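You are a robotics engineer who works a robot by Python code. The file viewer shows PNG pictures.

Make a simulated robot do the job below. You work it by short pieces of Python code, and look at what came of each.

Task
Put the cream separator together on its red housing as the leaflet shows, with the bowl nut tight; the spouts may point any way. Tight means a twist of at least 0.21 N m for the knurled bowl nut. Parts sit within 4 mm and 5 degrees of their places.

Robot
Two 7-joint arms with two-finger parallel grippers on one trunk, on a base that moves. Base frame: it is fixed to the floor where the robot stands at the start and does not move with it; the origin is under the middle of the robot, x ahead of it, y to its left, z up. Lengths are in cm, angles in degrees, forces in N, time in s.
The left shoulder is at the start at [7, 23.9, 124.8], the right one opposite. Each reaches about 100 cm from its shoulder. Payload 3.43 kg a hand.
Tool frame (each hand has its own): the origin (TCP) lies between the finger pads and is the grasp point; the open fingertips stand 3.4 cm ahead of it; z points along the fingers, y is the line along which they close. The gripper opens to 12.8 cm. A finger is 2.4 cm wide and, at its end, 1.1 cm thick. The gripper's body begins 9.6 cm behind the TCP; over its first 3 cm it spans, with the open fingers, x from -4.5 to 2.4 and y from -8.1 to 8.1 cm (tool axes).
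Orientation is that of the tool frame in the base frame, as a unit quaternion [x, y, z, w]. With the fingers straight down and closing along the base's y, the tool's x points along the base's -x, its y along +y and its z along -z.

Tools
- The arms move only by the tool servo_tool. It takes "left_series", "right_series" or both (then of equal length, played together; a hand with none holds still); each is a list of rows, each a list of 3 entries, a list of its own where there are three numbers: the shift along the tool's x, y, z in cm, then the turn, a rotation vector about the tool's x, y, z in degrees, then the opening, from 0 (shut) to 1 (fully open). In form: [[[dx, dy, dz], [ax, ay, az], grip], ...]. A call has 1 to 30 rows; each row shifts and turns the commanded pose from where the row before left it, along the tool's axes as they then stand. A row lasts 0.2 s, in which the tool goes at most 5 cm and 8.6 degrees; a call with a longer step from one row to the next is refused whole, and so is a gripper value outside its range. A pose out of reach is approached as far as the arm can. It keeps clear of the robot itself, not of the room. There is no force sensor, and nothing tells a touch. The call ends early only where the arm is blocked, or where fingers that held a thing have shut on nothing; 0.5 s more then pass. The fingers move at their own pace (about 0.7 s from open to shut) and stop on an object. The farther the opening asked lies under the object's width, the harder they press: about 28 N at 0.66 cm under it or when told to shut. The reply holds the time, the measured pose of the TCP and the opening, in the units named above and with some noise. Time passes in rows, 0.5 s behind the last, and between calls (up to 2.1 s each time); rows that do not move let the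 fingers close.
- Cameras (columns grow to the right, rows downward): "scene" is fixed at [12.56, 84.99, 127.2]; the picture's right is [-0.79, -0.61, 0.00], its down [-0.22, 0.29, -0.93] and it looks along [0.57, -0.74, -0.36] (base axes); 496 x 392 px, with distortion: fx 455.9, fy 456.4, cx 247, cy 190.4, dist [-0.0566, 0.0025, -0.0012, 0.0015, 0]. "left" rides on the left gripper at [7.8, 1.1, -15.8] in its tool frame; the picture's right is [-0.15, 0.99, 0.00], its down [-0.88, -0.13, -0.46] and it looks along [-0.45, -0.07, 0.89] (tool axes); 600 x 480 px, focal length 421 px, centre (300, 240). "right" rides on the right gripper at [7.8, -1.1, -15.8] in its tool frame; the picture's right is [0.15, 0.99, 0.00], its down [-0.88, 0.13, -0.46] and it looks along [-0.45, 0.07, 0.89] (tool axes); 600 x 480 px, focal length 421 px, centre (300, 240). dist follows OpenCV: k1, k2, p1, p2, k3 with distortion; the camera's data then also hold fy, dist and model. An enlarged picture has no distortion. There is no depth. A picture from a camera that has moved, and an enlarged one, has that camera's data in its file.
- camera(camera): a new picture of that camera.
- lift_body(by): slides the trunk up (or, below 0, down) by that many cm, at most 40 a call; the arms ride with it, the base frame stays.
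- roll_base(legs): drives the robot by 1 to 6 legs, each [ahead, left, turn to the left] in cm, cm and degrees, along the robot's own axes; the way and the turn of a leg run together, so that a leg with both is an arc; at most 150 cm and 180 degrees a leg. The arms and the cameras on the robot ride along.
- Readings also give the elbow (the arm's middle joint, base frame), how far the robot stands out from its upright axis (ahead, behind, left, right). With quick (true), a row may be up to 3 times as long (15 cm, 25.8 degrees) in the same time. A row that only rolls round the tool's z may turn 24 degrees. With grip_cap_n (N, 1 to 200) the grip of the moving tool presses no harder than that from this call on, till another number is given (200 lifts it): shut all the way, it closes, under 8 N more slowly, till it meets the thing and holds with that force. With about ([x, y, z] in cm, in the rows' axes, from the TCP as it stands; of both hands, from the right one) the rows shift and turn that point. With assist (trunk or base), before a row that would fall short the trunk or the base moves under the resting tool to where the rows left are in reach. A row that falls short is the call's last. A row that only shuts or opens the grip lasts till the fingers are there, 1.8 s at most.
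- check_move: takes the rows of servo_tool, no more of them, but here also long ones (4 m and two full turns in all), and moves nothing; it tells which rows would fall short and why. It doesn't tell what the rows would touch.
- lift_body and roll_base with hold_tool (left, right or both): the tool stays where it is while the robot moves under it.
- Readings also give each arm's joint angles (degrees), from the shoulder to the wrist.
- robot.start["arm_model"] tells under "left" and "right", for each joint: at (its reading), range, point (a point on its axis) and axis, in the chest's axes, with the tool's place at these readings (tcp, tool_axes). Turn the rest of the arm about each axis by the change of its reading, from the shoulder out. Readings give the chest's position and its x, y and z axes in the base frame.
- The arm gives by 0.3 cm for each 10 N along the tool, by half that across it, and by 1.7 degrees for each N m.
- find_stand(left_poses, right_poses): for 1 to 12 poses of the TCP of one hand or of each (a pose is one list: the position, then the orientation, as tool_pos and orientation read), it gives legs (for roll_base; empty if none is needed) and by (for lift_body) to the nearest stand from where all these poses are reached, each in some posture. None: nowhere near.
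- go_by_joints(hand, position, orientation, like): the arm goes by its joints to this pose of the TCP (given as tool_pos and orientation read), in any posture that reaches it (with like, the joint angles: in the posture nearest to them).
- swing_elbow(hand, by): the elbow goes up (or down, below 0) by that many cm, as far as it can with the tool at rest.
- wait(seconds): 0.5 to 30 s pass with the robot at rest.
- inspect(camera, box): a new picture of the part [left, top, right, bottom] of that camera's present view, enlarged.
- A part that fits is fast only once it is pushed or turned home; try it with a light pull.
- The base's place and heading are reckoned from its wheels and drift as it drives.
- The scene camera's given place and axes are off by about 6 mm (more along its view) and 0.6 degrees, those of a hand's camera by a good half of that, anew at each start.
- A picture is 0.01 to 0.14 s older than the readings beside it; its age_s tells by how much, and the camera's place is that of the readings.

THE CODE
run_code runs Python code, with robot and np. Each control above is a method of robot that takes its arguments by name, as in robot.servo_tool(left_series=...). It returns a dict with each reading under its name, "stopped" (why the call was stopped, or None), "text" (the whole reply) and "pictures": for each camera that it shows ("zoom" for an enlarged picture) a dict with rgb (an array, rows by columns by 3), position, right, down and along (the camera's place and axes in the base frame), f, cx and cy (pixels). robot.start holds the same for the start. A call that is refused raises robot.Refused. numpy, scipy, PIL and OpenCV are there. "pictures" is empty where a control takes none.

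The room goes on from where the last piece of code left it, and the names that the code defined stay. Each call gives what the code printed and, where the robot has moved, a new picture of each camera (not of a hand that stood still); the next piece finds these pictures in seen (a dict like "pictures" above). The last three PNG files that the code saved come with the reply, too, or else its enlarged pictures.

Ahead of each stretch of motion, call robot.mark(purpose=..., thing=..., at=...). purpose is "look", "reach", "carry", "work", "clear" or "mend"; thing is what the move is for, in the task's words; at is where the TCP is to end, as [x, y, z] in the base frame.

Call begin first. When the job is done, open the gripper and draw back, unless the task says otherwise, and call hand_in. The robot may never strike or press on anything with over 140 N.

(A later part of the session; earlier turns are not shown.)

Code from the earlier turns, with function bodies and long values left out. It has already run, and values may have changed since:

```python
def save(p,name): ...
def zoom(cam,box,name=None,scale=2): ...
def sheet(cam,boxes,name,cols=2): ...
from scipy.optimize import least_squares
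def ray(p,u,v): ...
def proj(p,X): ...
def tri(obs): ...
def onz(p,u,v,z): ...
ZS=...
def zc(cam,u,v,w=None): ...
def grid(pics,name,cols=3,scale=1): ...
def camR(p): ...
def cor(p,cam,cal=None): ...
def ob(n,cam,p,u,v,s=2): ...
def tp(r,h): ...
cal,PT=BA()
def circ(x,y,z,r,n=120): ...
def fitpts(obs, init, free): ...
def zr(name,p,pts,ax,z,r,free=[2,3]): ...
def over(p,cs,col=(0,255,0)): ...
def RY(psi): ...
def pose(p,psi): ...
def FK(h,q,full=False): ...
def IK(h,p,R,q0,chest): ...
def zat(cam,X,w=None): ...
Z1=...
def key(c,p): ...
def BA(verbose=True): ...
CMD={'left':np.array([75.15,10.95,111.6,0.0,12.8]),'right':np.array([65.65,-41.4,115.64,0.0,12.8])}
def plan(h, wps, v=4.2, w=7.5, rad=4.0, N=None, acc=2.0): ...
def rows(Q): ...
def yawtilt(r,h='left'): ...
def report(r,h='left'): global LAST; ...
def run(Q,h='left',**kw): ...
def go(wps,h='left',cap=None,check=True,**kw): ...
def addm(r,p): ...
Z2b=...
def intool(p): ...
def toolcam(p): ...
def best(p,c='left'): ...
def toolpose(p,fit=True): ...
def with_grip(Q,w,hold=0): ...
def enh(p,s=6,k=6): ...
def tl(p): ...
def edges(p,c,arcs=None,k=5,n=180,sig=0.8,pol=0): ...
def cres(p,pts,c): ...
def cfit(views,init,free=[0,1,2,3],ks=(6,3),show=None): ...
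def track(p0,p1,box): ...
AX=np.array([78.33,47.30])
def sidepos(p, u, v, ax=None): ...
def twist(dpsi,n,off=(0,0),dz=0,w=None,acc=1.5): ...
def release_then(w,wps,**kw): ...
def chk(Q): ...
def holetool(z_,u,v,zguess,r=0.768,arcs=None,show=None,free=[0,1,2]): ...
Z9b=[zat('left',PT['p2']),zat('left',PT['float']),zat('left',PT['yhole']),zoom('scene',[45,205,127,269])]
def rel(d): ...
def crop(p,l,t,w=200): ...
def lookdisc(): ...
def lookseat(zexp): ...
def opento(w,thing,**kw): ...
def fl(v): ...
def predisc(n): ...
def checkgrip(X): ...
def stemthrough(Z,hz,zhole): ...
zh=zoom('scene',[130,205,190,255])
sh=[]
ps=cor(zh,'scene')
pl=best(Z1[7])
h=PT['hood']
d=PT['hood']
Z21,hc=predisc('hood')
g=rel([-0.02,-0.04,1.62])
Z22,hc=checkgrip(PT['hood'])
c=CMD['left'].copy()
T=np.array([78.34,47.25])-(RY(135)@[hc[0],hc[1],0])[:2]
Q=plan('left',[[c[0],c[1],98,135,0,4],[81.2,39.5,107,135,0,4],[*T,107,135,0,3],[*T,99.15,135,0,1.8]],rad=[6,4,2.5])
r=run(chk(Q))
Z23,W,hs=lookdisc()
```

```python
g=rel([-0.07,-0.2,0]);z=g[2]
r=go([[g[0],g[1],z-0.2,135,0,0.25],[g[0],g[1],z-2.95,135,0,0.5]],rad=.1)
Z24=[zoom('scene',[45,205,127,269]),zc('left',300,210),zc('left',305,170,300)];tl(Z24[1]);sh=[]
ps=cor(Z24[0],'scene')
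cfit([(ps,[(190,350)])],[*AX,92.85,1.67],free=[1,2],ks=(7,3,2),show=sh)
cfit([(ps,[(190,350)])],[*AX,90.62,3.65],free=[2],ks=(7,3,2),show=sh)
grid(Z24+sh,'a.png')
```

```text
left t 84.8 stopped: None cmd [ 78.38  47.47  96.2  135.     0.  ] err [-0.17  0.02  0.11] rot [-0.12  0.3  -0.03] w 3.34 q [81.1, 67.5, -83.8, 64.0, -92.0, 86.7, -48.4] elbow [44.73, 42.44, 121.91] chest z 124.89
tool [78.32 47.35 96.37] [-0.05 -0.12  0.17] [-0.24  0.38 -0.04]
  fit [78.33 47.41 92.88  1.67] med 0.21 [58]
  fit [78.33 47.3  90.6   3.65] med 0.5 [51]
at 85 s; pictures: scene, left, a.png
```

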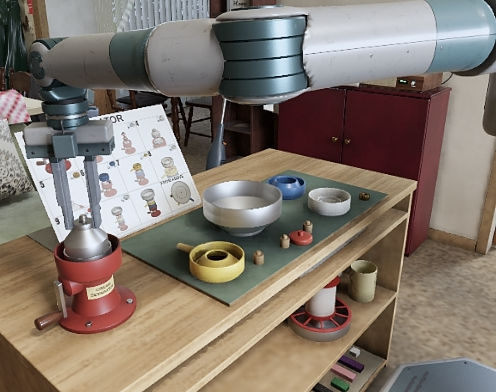

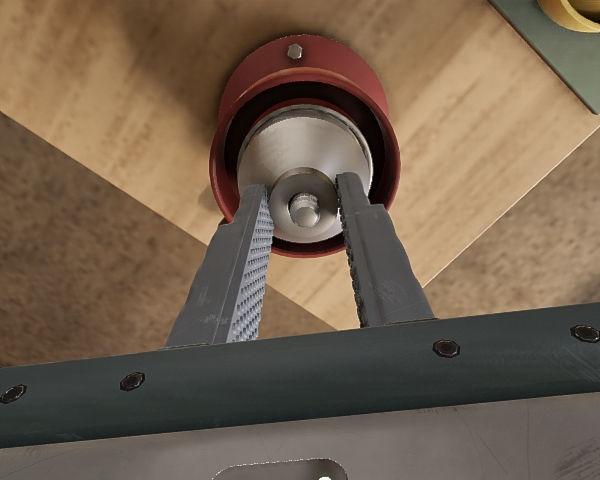

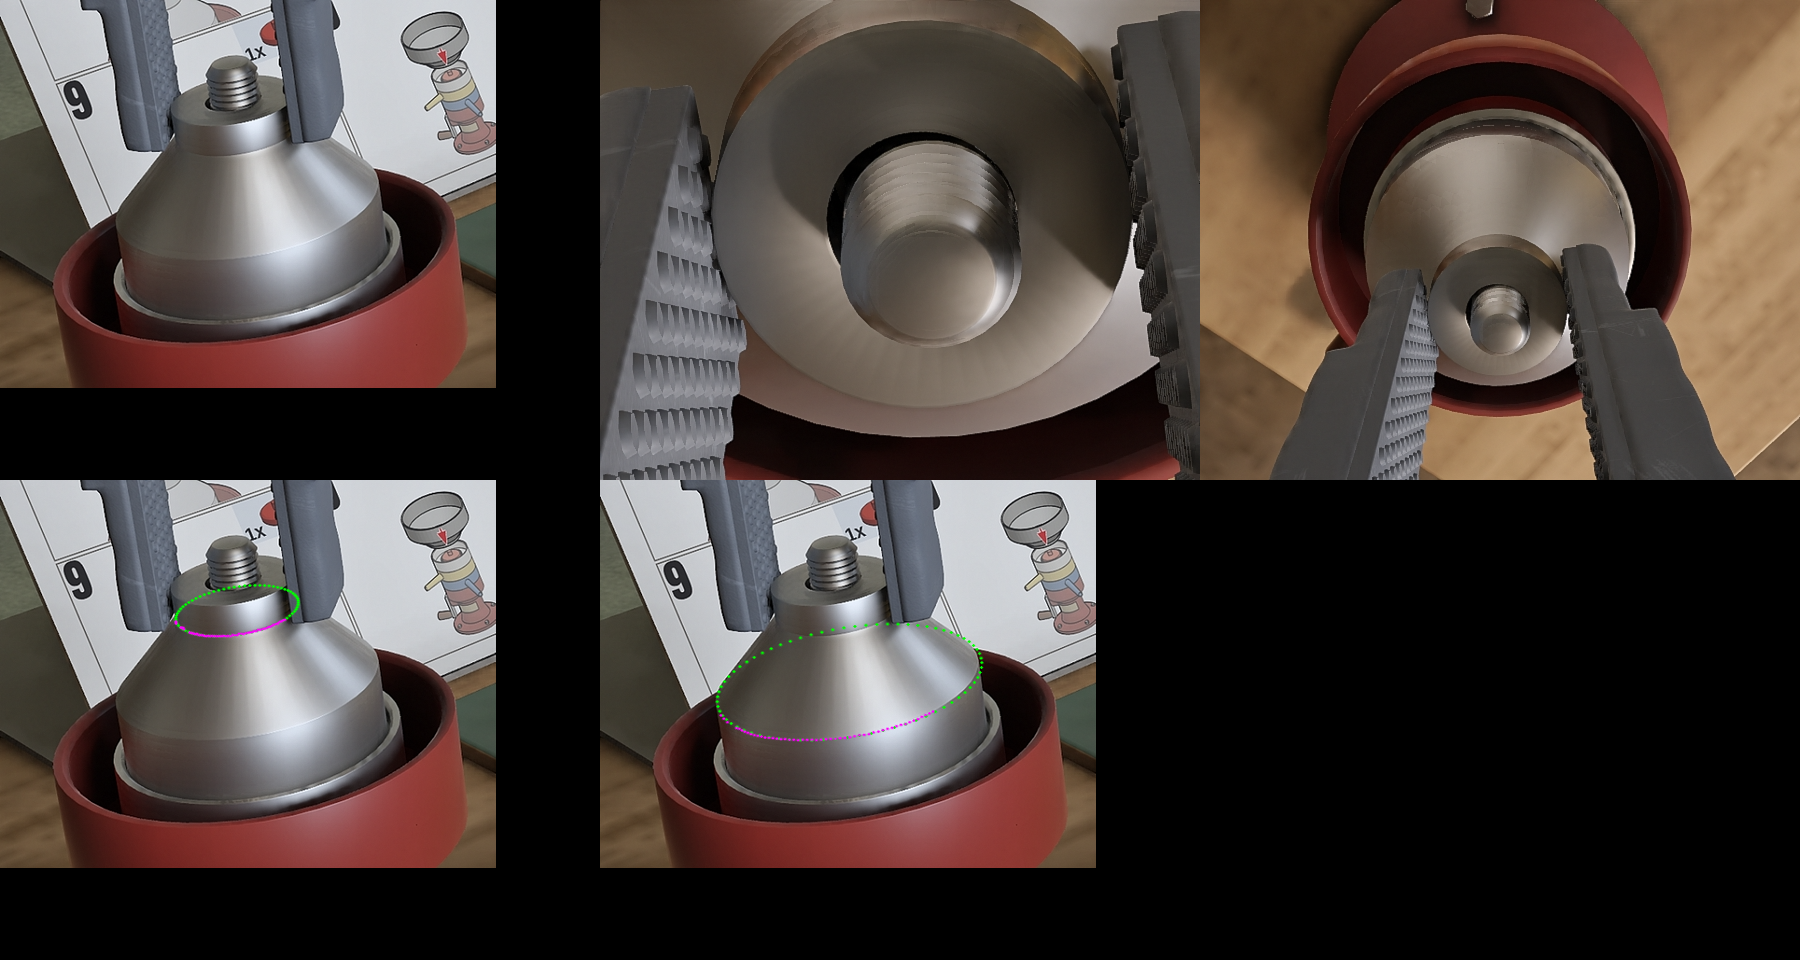

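```python
zn=zoom('scene',[300,165,380,230]);a,b,m=track(ZS[5],zn,(355,155,432,215));print('nut',a,b,m);assert np.linalg.norm(a-b)<1
opento(4.8,'bowl hood')
d=PT['nut'];robot.mark(purpose='reach',thing='bowl nut',at=fl([d[0],d[1],80.5]))
c=CMD['left'].copy()
Q=plan('left',[[c[0],c[1],103,136,4.8,4.5],[d[0]+.1,d[1]+.1,92,180,4.8,4.8],[d[0]+.1,d[1]+.1,82.3,180,4.8,2.5]],rad=[2.5,5]);r=run(chk(Q))
Z25=[zat('scene',d),zat('left',d),zoom('scene',[45,205,127,269])];t,R=tl(Z25[1]);sh=[]
e=R.T@(d-t);print('expected',e)
for z_ in[Z2b[0]]: cn=cfit([(best(z_),[(-130,60)])],[*d,1.47],free=[0,1,3],ks=(8,5,4));cn2=cfit([(best(z_),None,1)],[*d,.74],free=[0,1,3],ks=(8,5,4))
tc=toolcam(Z25[1]);hc=cfit([(tc,None,1)],[*e,cn2[3]],free=[0,1],ks=(30,15,6));hc=cfit([(tc,None,1)],hc,free=[0,1,2],ks=(6,5),show=sh)
print(proj(cor(Z25[0],'scene'),[t+R@x for x in np.array([[-1.15,-2.47,3.4],[-1.15,2.47,3.4]])]))
grid([Z25[0],sh[0],Z25[2]],'a.png')
```

```text
nut [393.5 185. ] [393.46 184.83] 0.8793332576751709
left t 85.3 stopped: None cmd [ 78.38  47.47  96.2  135.     4.8 ] err [-0.15 -0.03  0.09] rot [ 0.11 -0.04 -0.03] w 4.75 q [81.0, 67.7, -83.8, 64.6, -92.2, 86.3, -48.0] elbow [44.5, 42.3, 122.1] chest z 124.89
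rows 24
left t 91.3 stopped: None cmd [ 61.83 -30.26  82.3  180.     4.8 ] err [-0.17 -0.02  0.02] rot [ 0.11 -0.   -0.23] w 4.75 q [68.2, 3.8, -96.2, 103.6, -113.1, 88.0, 101.5] elbow [64.97, 3.57, 108.38] chest z 124.66
tool [ 61.66 -30.4   82.36] [-0.17 -0.14  0.06] [ 0.08  0.09 -0.1 ]
expected [ 0.08 -0.04  4.1 ]
  fit [ 61.74 -30.35  78.26   1.49] med 0.69 [85]
  fit [ 61.74 -30.35  78.26   0.73] med 0.52 [180]
  fit [0.05 0.06 4.1  0.73] med 0.96 [180]
  fit [0.07 0.06 4.04 0.73] med 0.75 [180]
[[253.27 207.45]
 [297.82 177.05]]
at 91 s; pictures: scene, left, a.png
```

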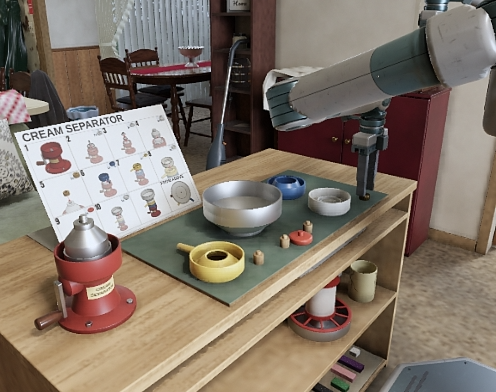

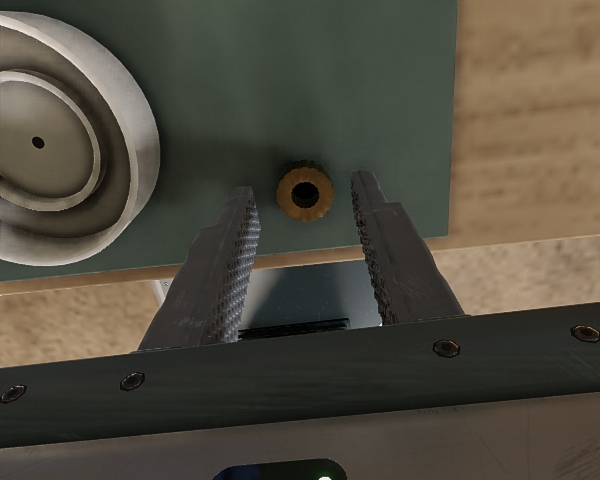

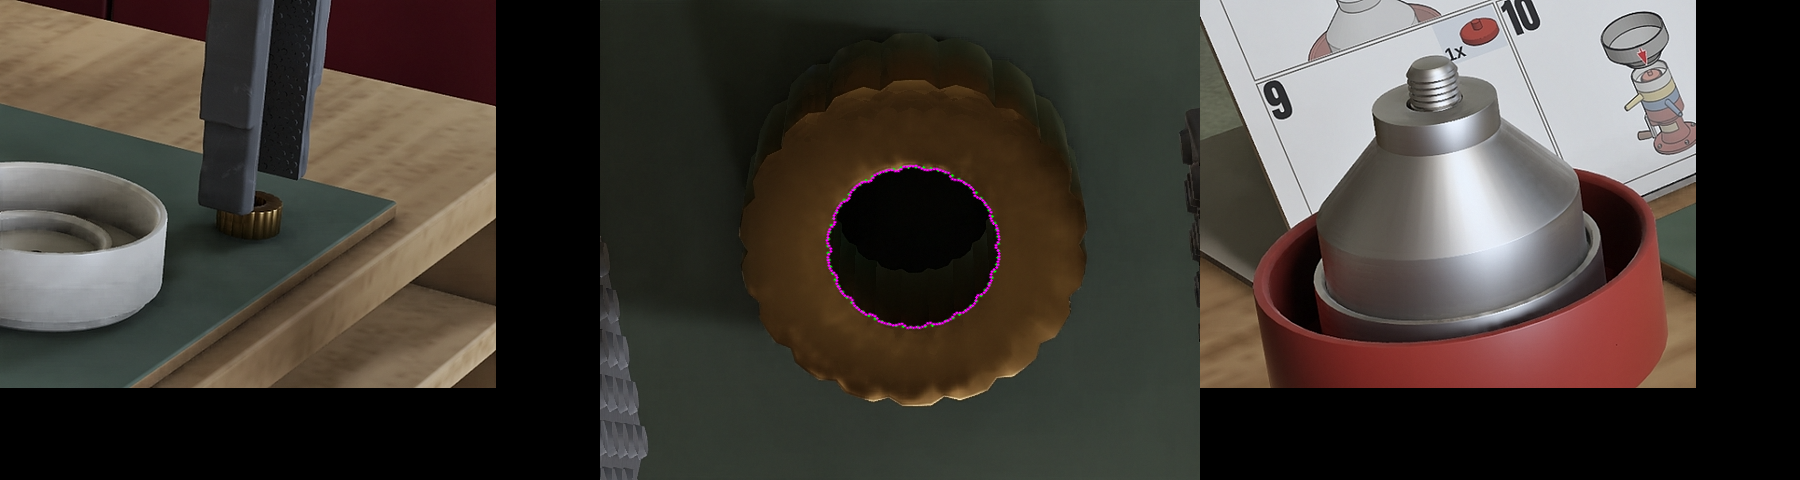

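```python
g=rel([0.06,0.07,1.82])
r=run(with_grip(plan('left',[[*g,180,4.2,0.8]]),0))
def nuttool(z_,show=None,z0=2.25):
    tc=toolcam(z_);hc=cfit([(tc,None,1)],[0,0,z0,.73],free=[0,1],ks=(30,15,6));return cfit([(tc,None,1)],hc,free=[0,1,2],ks=(6,5),show=show)
Z26=zc('left',302,212);hc=nuttool(Z26)
assert 2.7<r['left_width']<3.1 and abs(hc[2]-2.25)<0.25
robot.mark(purpose='carry',thing='bowl nut',at=[78.35,47.28,98.4])
c=CMD['left'].copy();T=np.array([78.37,47.31])-(RY(345)@[hc[0],hc[1],0])[:2]
Q=plan('left',[[c[0],c[1],93,190,0,4.5],[*T,104,338,0,4.8],[*T,99.25,345,0,1.8]],rad=[5,2.5],w=8.3);r=run(chk(Q))
Z27=[zoom('scene',[45,195,127,259]),zc('left',302,212),zc('left',305,160,260)];t,R=tl(Z27[1]);sh=[]
pl=cor(Z27[2],'left');Hh=cfit([(pl,[(-45,15),(165,215)],1)],[*AX,88.8,5.6],free=[0,1,2],ks=(9,4,2),show=sh)
W=t+R@hc[:3]+np.r_[AX,88.8]-Hh[:3];print('hole world',W,'off',W[:2]-AX)
def bright(p): return np.clip(255*(p['rgb']/255.)**.55,0,255).astype(np.uint8)
grid([crop(Z27[0],110,20,250),bright(Z27[1]),sh[0]],'a.png')
```

```text
left t 93.6 stopped: None cmd [ 61.89 -30.33  80.48 180.     0.  ] err [-0.42 -0.06 -0.03] rot [-0.   -0.11 -0.23] w 2.93 q [66.9, 3.6, -97.3, 102.2, -114.7, 86.8, 100.8] elbow [64.79, 3.4, 107.91] chest z 124.66
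  fit [ 0.11 -0.02  2.25  0.73] med 0.88 [180]
  fit [ 0.13 -0.02  2.21  0.73] med 0.76 [180]
rows 25
left t 100.1 stopped: None cmd [ 78.5   47.29  99.25 345.     0.  ] err [-0.02  0.07 -0.11] rot [ 0.01  0.11 -0.17] w 2.91 q [76.0, 66.9, -70.0, 64.8, -98.0, 93.9, 161.6] elbow [44.68, 42.08, 120.98] chest z 124.78
tool [78.54 47.18 99.28] [ 0.04 -0.11  0.03] [ 0.02 -0.01 -0.13]
  fit [78.42 47.21 88.91  5.6 ] med 0.22 [53]
hole world [78.32 47.29 96.96] off [-0.01 -0.01]
at 100 s; pictures: scene, left, a.png
```

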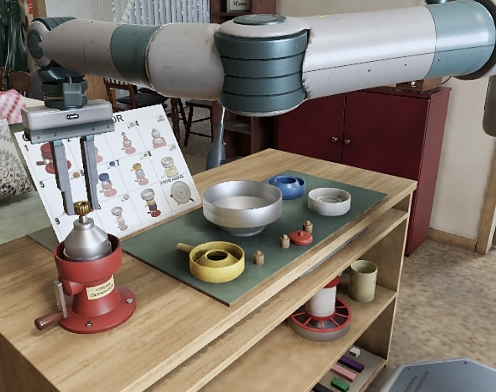

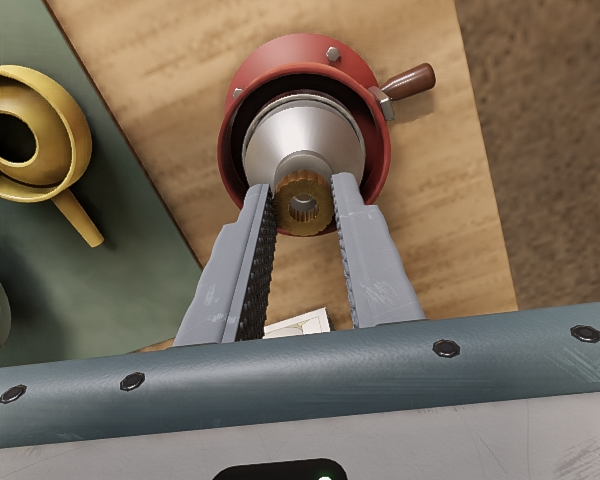

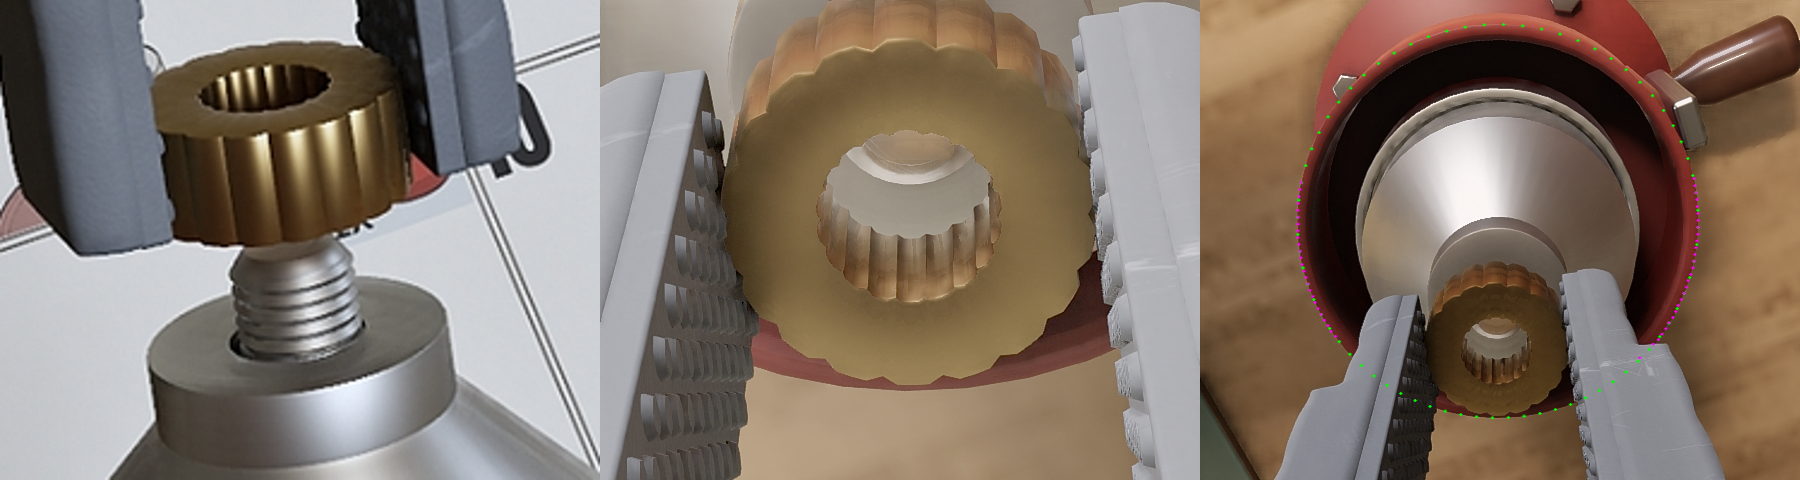

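```python
sp=sidepos(Z27[0],220.6,56.4);print('nut top',sp)
hc=nuttool(Z27[1])
tc=toolcam(Z27[1]);st=fitpts([(tc,[(262,145),(308,167),(358,145),(285,162),(335,162)])],[0,0,hc[2]+sp[1]-94.97,0.47],[0,1]);print(st)
st2=stemthrough(Z27,hc[2],sp[1])
dxy=st[0][:2]-hc[:2];print(dxy,RY(345)@np.r_[dxy,0]);assert np.linalg.norm(dxy)<0.15
g=rel([*dxy,0]);z=g[2]
r=go([[g[0],g[1],z-0.3,345,0,0.3],[g[0],g[1],z-1.0,345,0,0.3]],rad=.1)
def looknut():
    Z=[zoom('scene',[45,195,127,259]),zc('left',302,212),zc('left',305,160,260)];tl(Z[1])
    grid([crop(Z[0],110,20,250),bright(Z[1]),Z[2]],'a.png');return Z
Z28=looknut()
for box in[(185,38,270,100),(120,60,180,125)]:
    a,b,m=track(Z27[0],Z28[0],box);print(m,sidepos(Z28[0],*b)-sidepos(Z27[0],*a))
print(track(Z27[1],Z28[1],(150,290,470,400)))
```

```text
nut top [-0.01 96.97]
  fit [ 0.12 -0.02  2.25  0.73] med 1.56 [144]
  fit [-0.02 -0.04  2.56  0.73] med 1.62 [143]
(array([ 0.08, -0.01,  4.56,  0.47]), np.float64(1.6))
  fit [0.13 0.01 4.81 0.66] med 0.6 [33]
[0.1  0.03] [-0.09  0.06  0.  ]
left t 101.6 stopped: None cmd [ 78.41  47.35  98.25 345.     0.  ] err [-0.15 -0.06  0.03] rot [ 0.01  0.11 -0.17] w 2.91 q [75.0, 67.2, -70.1, 65.0, -97.8, 93.0, 161.6] elbow [44.43, 42.25, 120.44] chest z 124.78
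tool [78.4  47.23 98.42] [-0.01 -0.11  0.17] [-0.06  0.07 -0.16]
0.9533031582832336 [-0.05 -0.92]
0.9363942742347717 [-0.05 -0.93]
(array([310., 345.]), array([303.91, 391.7 ], dtype=float32), 0.43117639422416687)
at 102 s; pictures: scene, left, a.png
```

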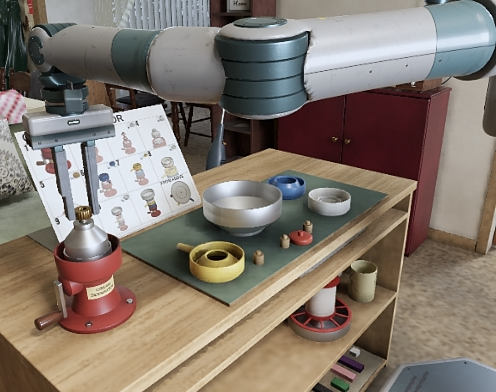

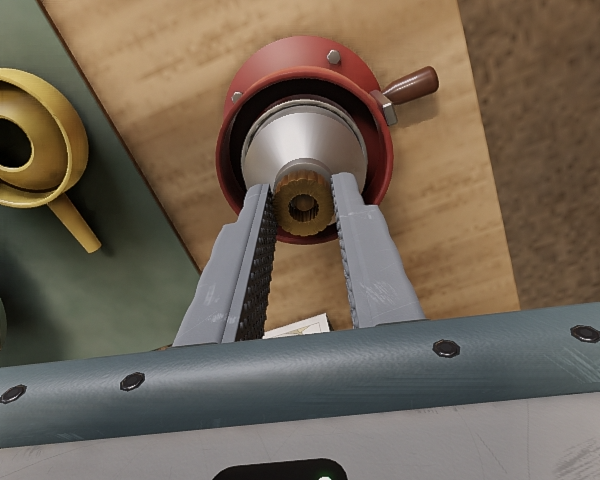

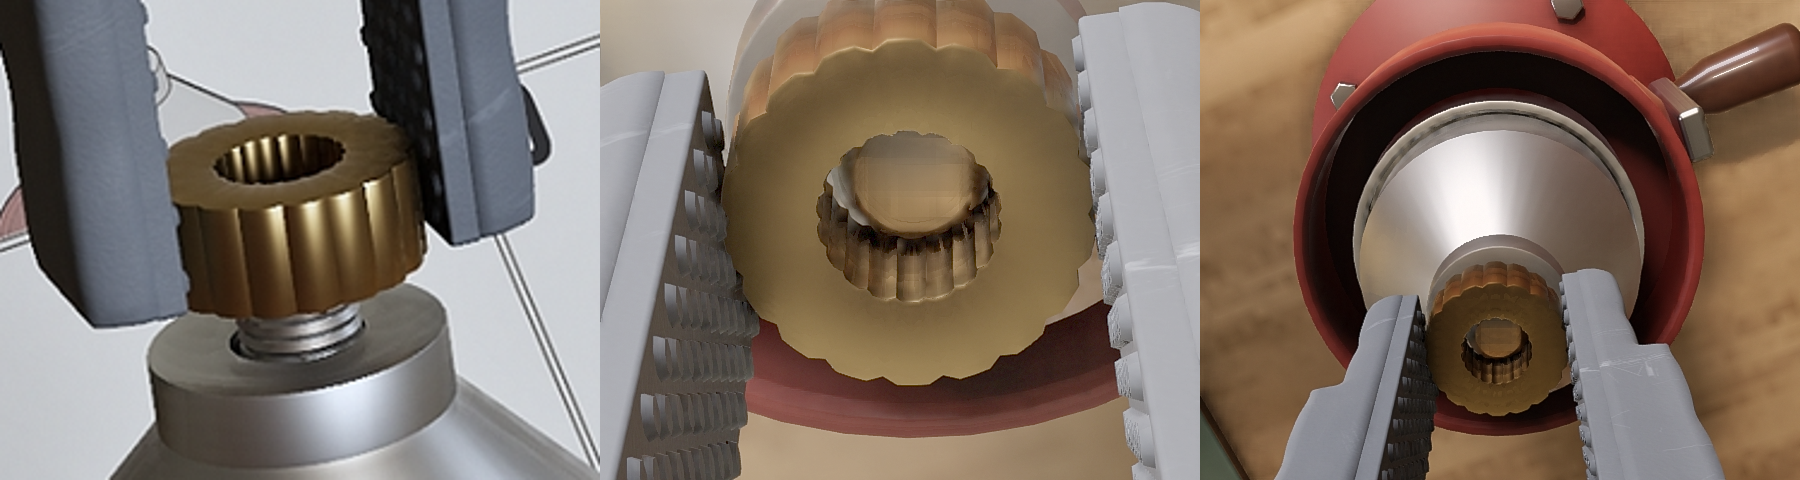

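```python
tc=toolcam(Z28[1]);print('stem in tool',onz(tc,316,176,3.32))
robot.mark(purpose='work',thing='bowl nut',at=fl(CMD['left'][:3]-[0,0,.3]))
Q=chk(twist(-325,18,(0.13,-0.01),dz=-0.3,acc=2))
try: r=run(Q)
except robot.Refused as ex: print('refused',ex);r=None
if r:
    Z29=looknut();t,R=toolpose(Z29[1]);pl=cor(Z29[2],'left');Hh=cfit([(pl,[(-45,15),(165,215)],1)],[*AX,88.8,5.6],free=[0,1,2],ks=(9,4,2));print('tool by rim',t+np.r_[AX,88.8]-Hh[:3])
```

```text
stem in tool [0.03 0.03 3.32]
rows 18
left t 105.7 stopped: None cmd [78.4  47.43 97.95 20.    0.  ] err [-0.21 -0.05 -0.05] rot [-0.02  0.11  0.28] w 2.91 q [77.1, 67.4, -74.5, 64.8, -95.9, 91.1, -163.0] elbow [44.53, 42.25, 121.64] chest z 124.87
tool [78.41 47.43 98.14] [0.   0.01 0.19] [-0.15  0.1   0.16]
  fit [78.5  47.35 88.97  5.6 ] med 0.17 [46]
tool by rim [78.23 47.38 97.97]
at 106 s; pictures: scene, left, a.png
```

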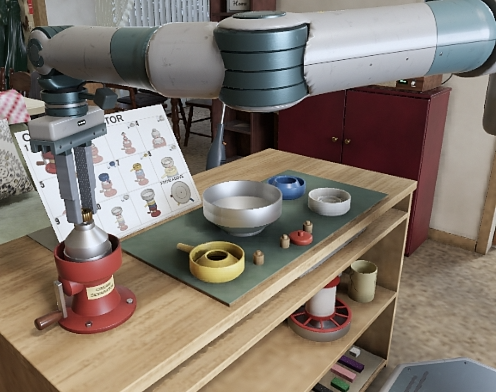

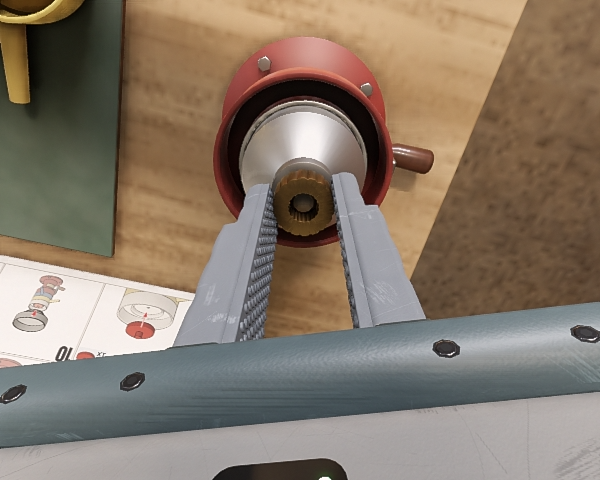

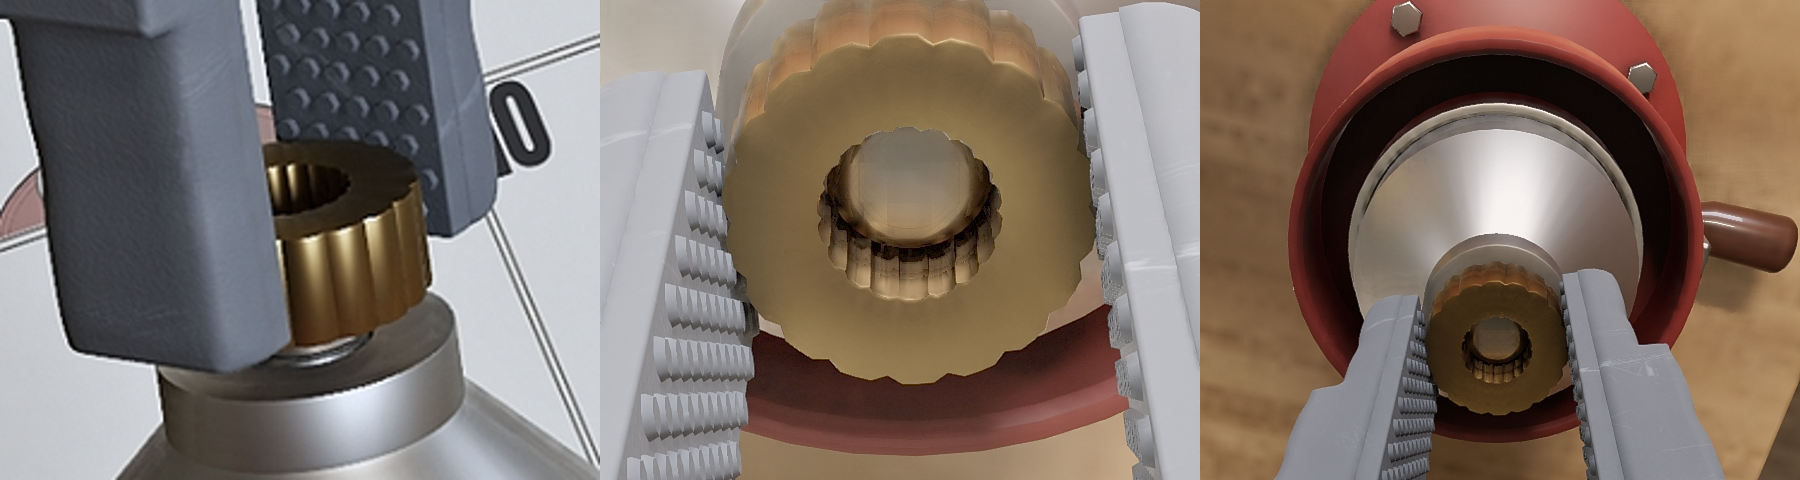

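```python
def nuttool(z_,show=None,z0=2.25,free=[0,1,2]):
    tc=toolcam(z_);tc['rgb']=bright(z_);bestc=None
    for x0 in(-.15,0,.15):
        for y0 in(-.15,0,.15):
            c=np.array([x0,y0,z0,.73])
            for k in(14,8,5):
                e=edges(tc,c,None,k)
                if len(e)<20:break
                s=least_squares(lambda x:cres(tc,e,np.r_[x,c[2:]]),c[:2],loss='cauchy',f_scale=2);c[:2]=s.x
            sc_=(np.abs(s.fun)<2).sum()
            if bestc is None or sc_>bestc[0]:bestc=(sc_,c.copy())
    return cfit([(tc,None)],bestc[1],free=free,ks=(4,4),show=show)
c=CMD['left'].copy();r=run(np.array([c,np.r_[c[:4],4.0]]))
Z30=looknut();sh=[];h1=nuttool(Z30[1],sh,free=[0,1])
Q=chk(twist(325,16,(h1[0],h1[1]),acc=2));r=run(Q)
Z31=looknut();h2=nuttool(Z31[1],sh,free=[0,1])
a,b,m=track(Z28[0],Z31[0],(195,66,265,105));print(m,sidepos(Z31[0],*b)-sidepos(Z28[0],*a))
grid([crop(Z30[0],110,20,250),sh[0],crop(Z28[0],110,20,250),crop(Z31[0],110,20,250),sh[1],Z31[2]],'a.png')
```

```text
left t 106.5 stopped: None cmd [78.4  47.43 97.95 20.    4.  ] err [-0.32 -0.05  0.05] rot [-0.15  0.21  0.15] w 4.02 q [77.1, 67.4, -74.5, 64.6, -95.8, 91.2, -163.1] elbow [44.77, 42.49, 121.58] chest z 124.87
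tool [78.25 47.3  98.16] [-0.16 -0.13  0.21] [-0.24  0.13  0.19]
  fit [-0.01 -0.11  2.25  0.73] med 0.75 [167]
rows 16
left t 110.2 stopped: None cmd [ 78.47  47.44  97.95 345.     4.  ] err [-0.08 -0.15 -0.04] rot [ 0.14  0.21 -0.17] w 4.02 q [75.1, 67.0, -70.7, 64.7, -97.6, 92.5, 161.6] elbow [44.33, 42.24, 120.71] chest z 124.67
tool [78.37 47.26 98.02] [-0.1  -0.18  0.07] [-0.09  0.16 -0.11]
  fit [ 0.06 -0.03  2.25  0.73] med 0.99 [174]
0.8640977144241333 [ 0.02 -0.35]
at 110 s; pictures: scene, left, a.png
```

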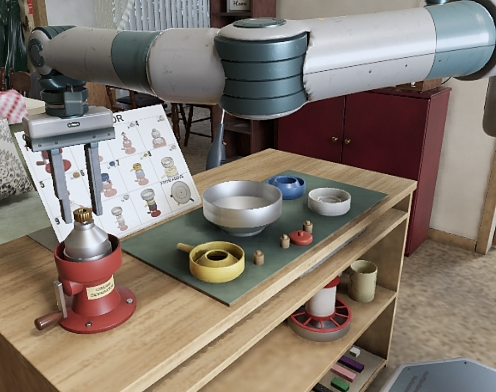

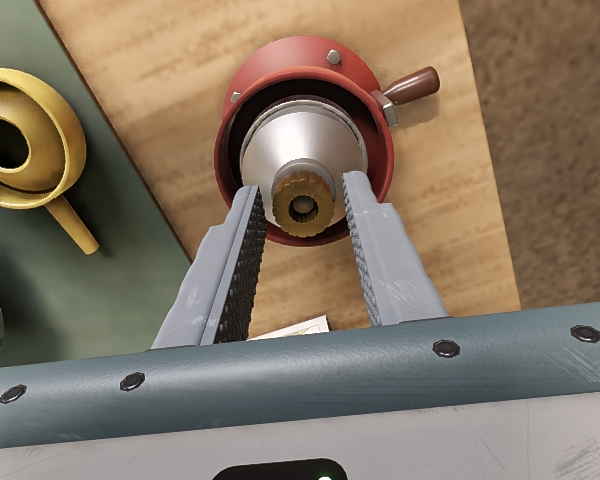

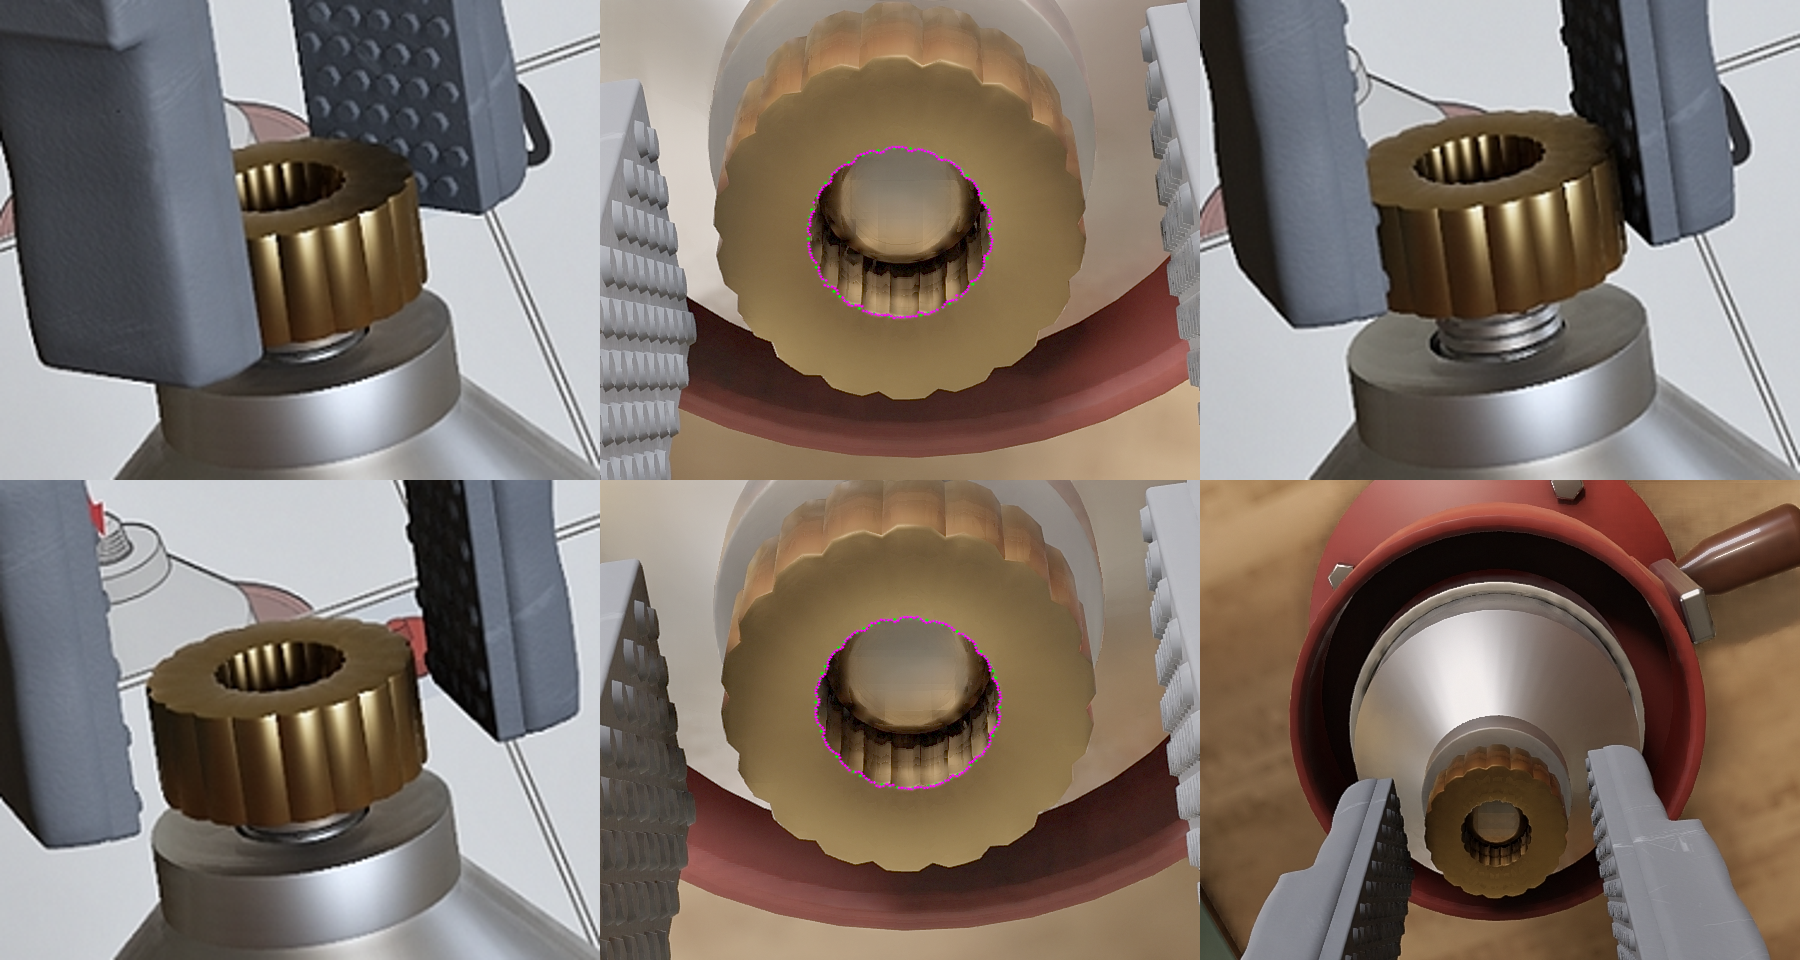

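```python
print('nut top',sidepos(Z31[0],110+281/2.4,20+186/2.4),'hood top',sidepos(Z31[0],110+304/2.4,20+340/2.4))
def stroke(dpsi,n,off,dz,**kw):
    c=CMD['left'].copy();CMD['left'][4]=0;Q=np.vstack([c,twist(dpsi,n,off,dz=dz,acc=2)]);CMD['left']=c
    return run(chk(Q),**kw)
robot.mark(purpose='work',thing='bowl nut',at=fl(CMD['left'][:3]-[0,0,.28]))
r=stroke(-325,18,(0.05,-0.02),-0.28)
Z32=looknut();sh=[];h1=nuttool(Z32[1],sh,free=[0,1])
a,b,m=track(Z29[0],Z32[0],(228,76,292,150));print(m,sidepos(Z32[0],*b)-sidepos(Z29[0],*a))
a,b,m=track(Z29[0],Z32[0],(125,110,228,178));print(m,sidepos(Z32[0],*b)-sidepos(Z29[0],*a))
```

```text
nut top [-0.02 95.7 ] hood top [-0.02 93.69]
rows 19
left t 115.1 stopped: None cmd [78.46 47.47 97.67 20.    0.  ] err [-0.23 -0.11  0.16] rot [-0.23 -0.04 -0.3 ] w 2.86 q [77.4, 67.5, -75.2, 64.6, -95.4, 90.6, -163.6] elbow [44.46, 42.1, 121.67] chest z 124.74
tool [78.36 47.49 97.94] [-0.09  0.02  0.27] [-0.14 -0.18 -0.16]
  fit [ 0.09 -0.01  2.25  0.73] med 0.77 [171]
0.8003839254379272 [ 0.06 -0.15]
0.9534760117530823 [ 0.   -0.13]
at 115 s; pictures: scene, left, a.png
```

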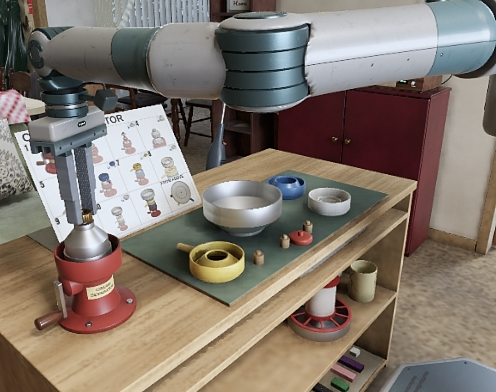

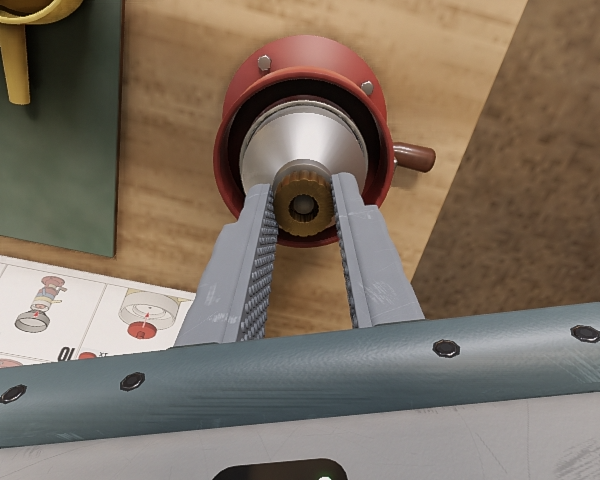

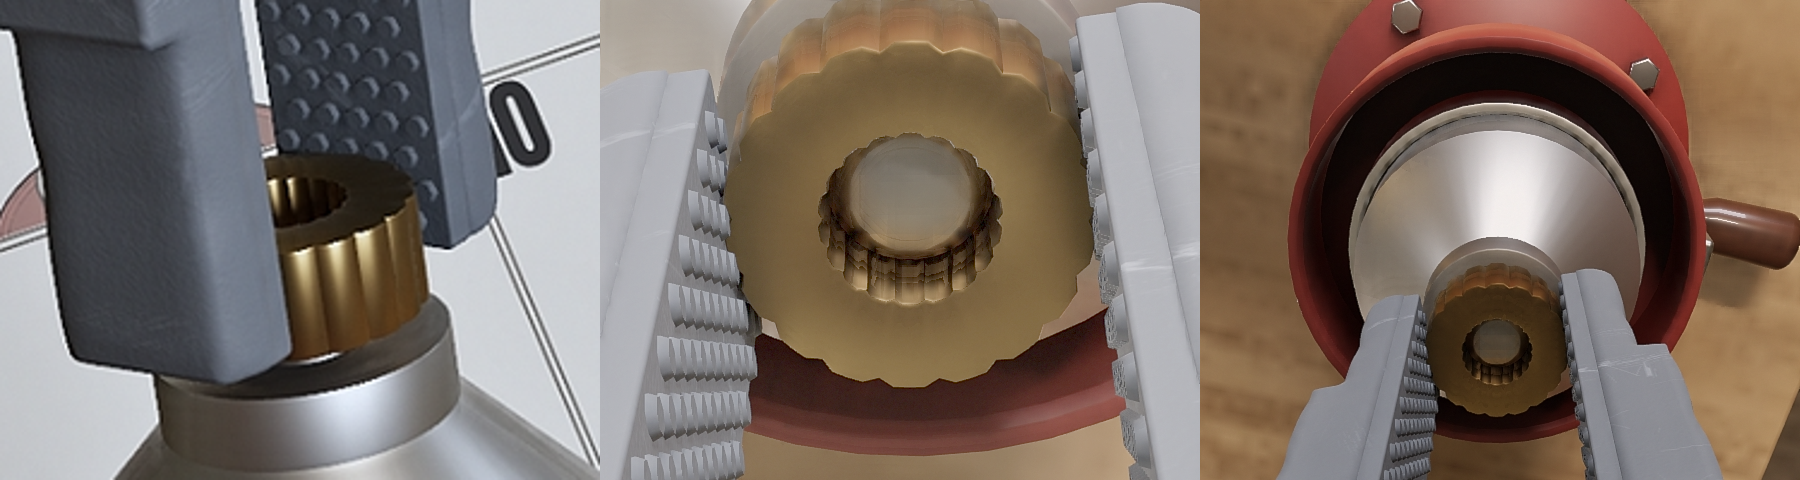

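```python
def rewind(dpsi=325,n=16,dz=0,off=(0.02,-0.05)):
    c=CMD['left'].copy();CMD['left'][4]=4.0;Q=np.vstack([c,twist(dpsi,n,off,dz=dz,acc=2)]);CMD['left']=c;return run(chk(Q))
r=rewind(dz=0.1)
Z33=looknut();sh=[];h2=nuttool(Z33[1],sh,free=[0,1])
a,b,m=track(Z31[0],Z33[0],(178,80,280,125));print(m,sidepos(Z33[0],*b)-sidepos(Z31[0],*a))
assert np.linalg.norm(h2[:2])<0.25
r=stroke(-325,18,(h2[0],h2[1]),-0.18)
Z34=looknut()
a,b,m=track(Z32[0],Z34[0],(228,82,292,150));print(m,sidepos(Z34[0],*b)-sidepos(Z32[0],*a))
grid([crop(Z33[0],110,20,250),sh[0],Z33[2],crop(Z34[0],110,20,250),bright(Z34[1]),Z34[2]],'a.png')
```

```text
rows 17
left t 119.3 stopped: None cmd [ 78.49  47.46  97.77 345.     4.  ] err [-0.23 -0.1   0.05] rot [-0.08  0.24 -0.06] w 3.97 q [74.8, 67.0, -70.5, 64.5, -97.6, 92.4, 161.5] elbow [44.68, 42.09, 120.78] chest z 124.86
tool [78.44 47.24 97.79] [-0.05 -0.21  0.02] [-0.2   0.08 -0.01]
  fit [ 0.02 -0.09  2.25  0.73] med 0.73 [170]
0.752614438533783 [-0.   -0.18]
rows 19
left t 124.3 stopped: None cmd [78.43 47.47 97.59 20.    0.  ] err [-0.21 -0.09 -0.08] rot [-0.25  0.07 -0.08] w 2.88 q [78.2, 67.7, -76.6, 65.0, -94.9, 90.2, -163.0] elbow [44.57, 42.34, 121.52] chest z 124.71
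tool [78.41 47.42 97.61] [-0.02 -0.04  0.02] [-0.15 -0.14  0.08]
0.7514132857322693 [ 0.07 -0.18]
at 124 s; pictures: scene, a.png
```

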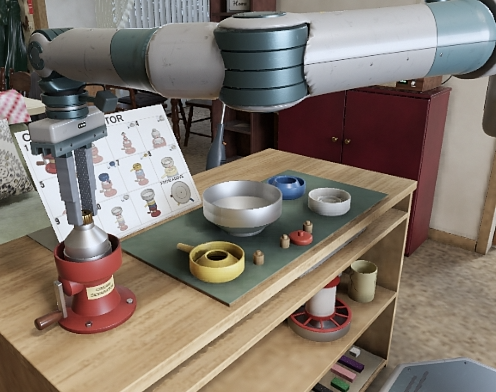

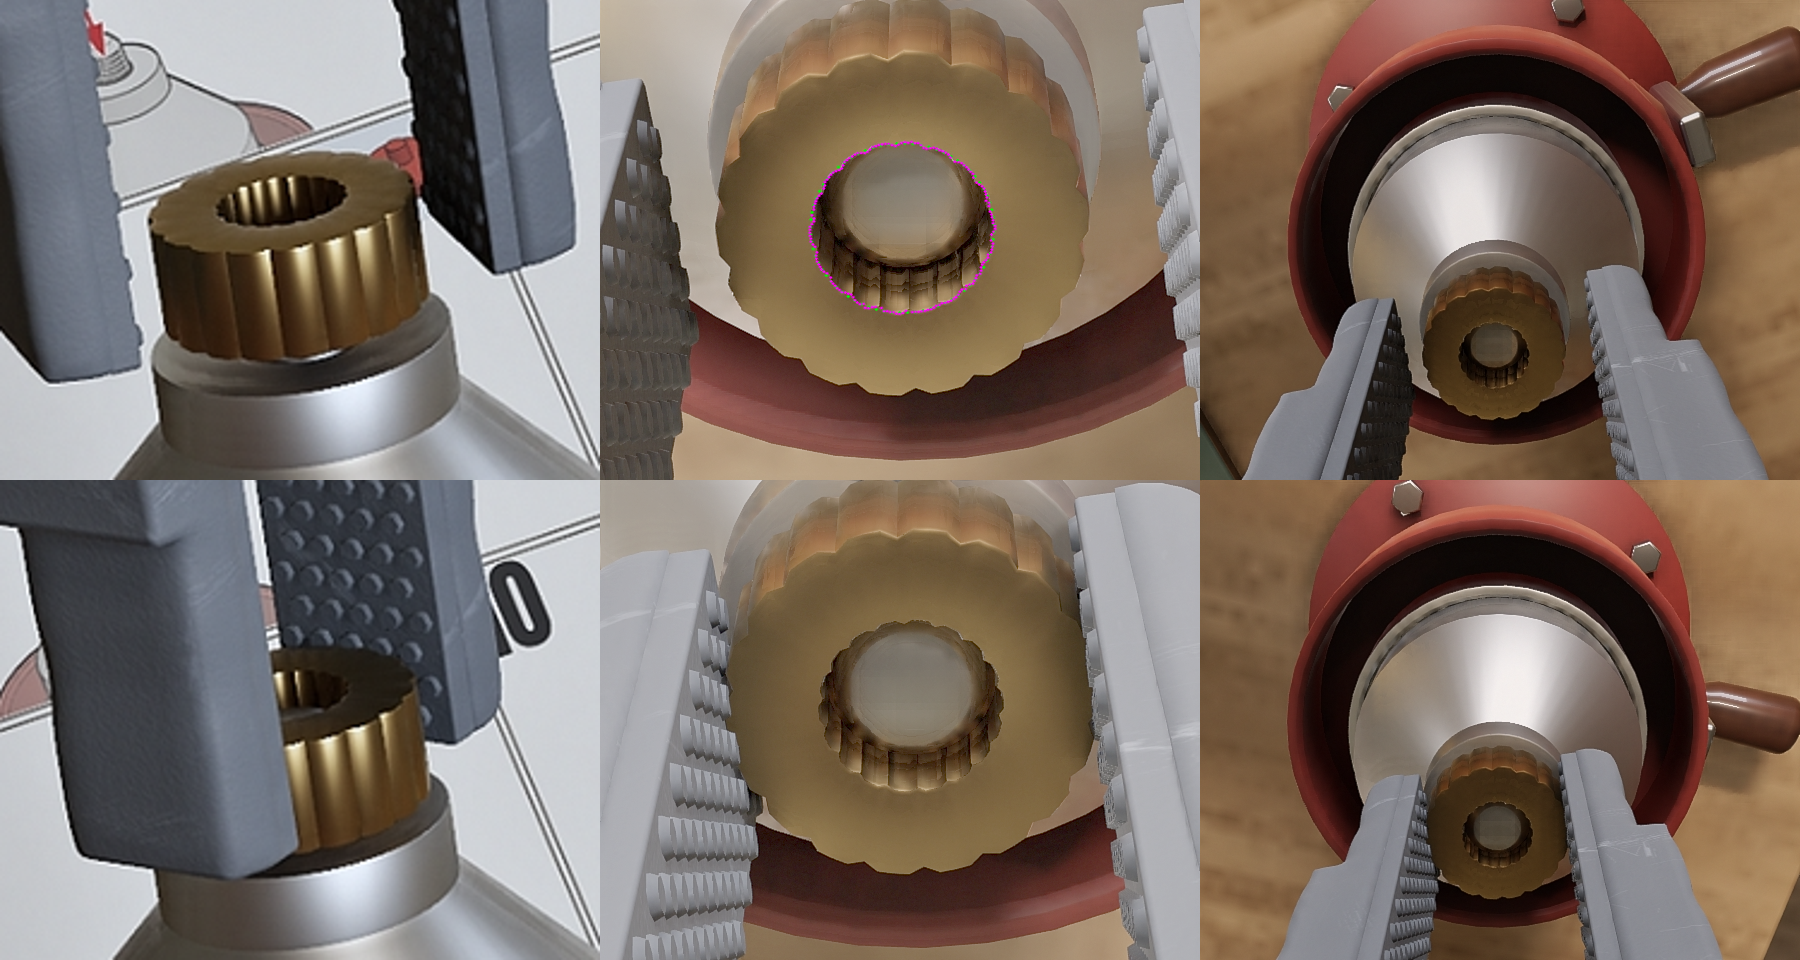

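```python
r=rewind(dz=0.03)
Z35=looknut();sh=[];h2=nuttool(Z35[1],sh,free=[0,1])
a,b,m=track(Z31[0],Z35[0],(178,80,280,115));print(m,sidepos(Z35[0],*b)-sidepos(Z31[0],*a))
ps=cor(Z35[0],'scene')
cfit([(ps,[(200,340)])],[*AX,92.8,1.67],free=[1,2],ks=(5,3,2),show=sh)
cfit([(ps,[(200,340)])],[*AX,93.75,1.67],free=[1,2],ks=(3,2,2),show=sh)
zr('nut low on mat',cor(ZS[5],'scene'),[(361,198),(393,211),(426,200)],PT['nut'],76.8,1.49,[2]);print(PT['nut'])
grid([crop(Z35[0],160,70,160),sh[0],Z35[2]],'a.png')
```

```text
rows 17
left t 128.5 stopped: None cmd [ 78.47  47.46  97.62 345.     4.  ] err [-0.22 -0.16  0.06] rot [ 0.11 -0.01 -0.06] w 3.94 q [74.4, 67.1, -70.3, 64.7, -97.7, 92.1, 161.6] elbow [44.43, 42.36, 120.61] chest z 124.91
tool [78.41 47.4  97.86] [-0.06 -0.06  0.24] [-0.01 -0.08  0.08]
  fit [ 0.04 -0.09  2.25  0.73] med 0.51 [163]
0.7764027118682861 [ 0.11 -0.38]
  fit [78.33 47.33 92.83  1.67] med 0.22 [43]
  fit [78.33 47.32 93.78  1.67] med 0.2 [48]
nut low on mat [ 61.73 -30.36  76.98   1.49] 1.7
[ 61.73 -30.36  78.26]
at 129 s; pictures: scene, left, a.png
```

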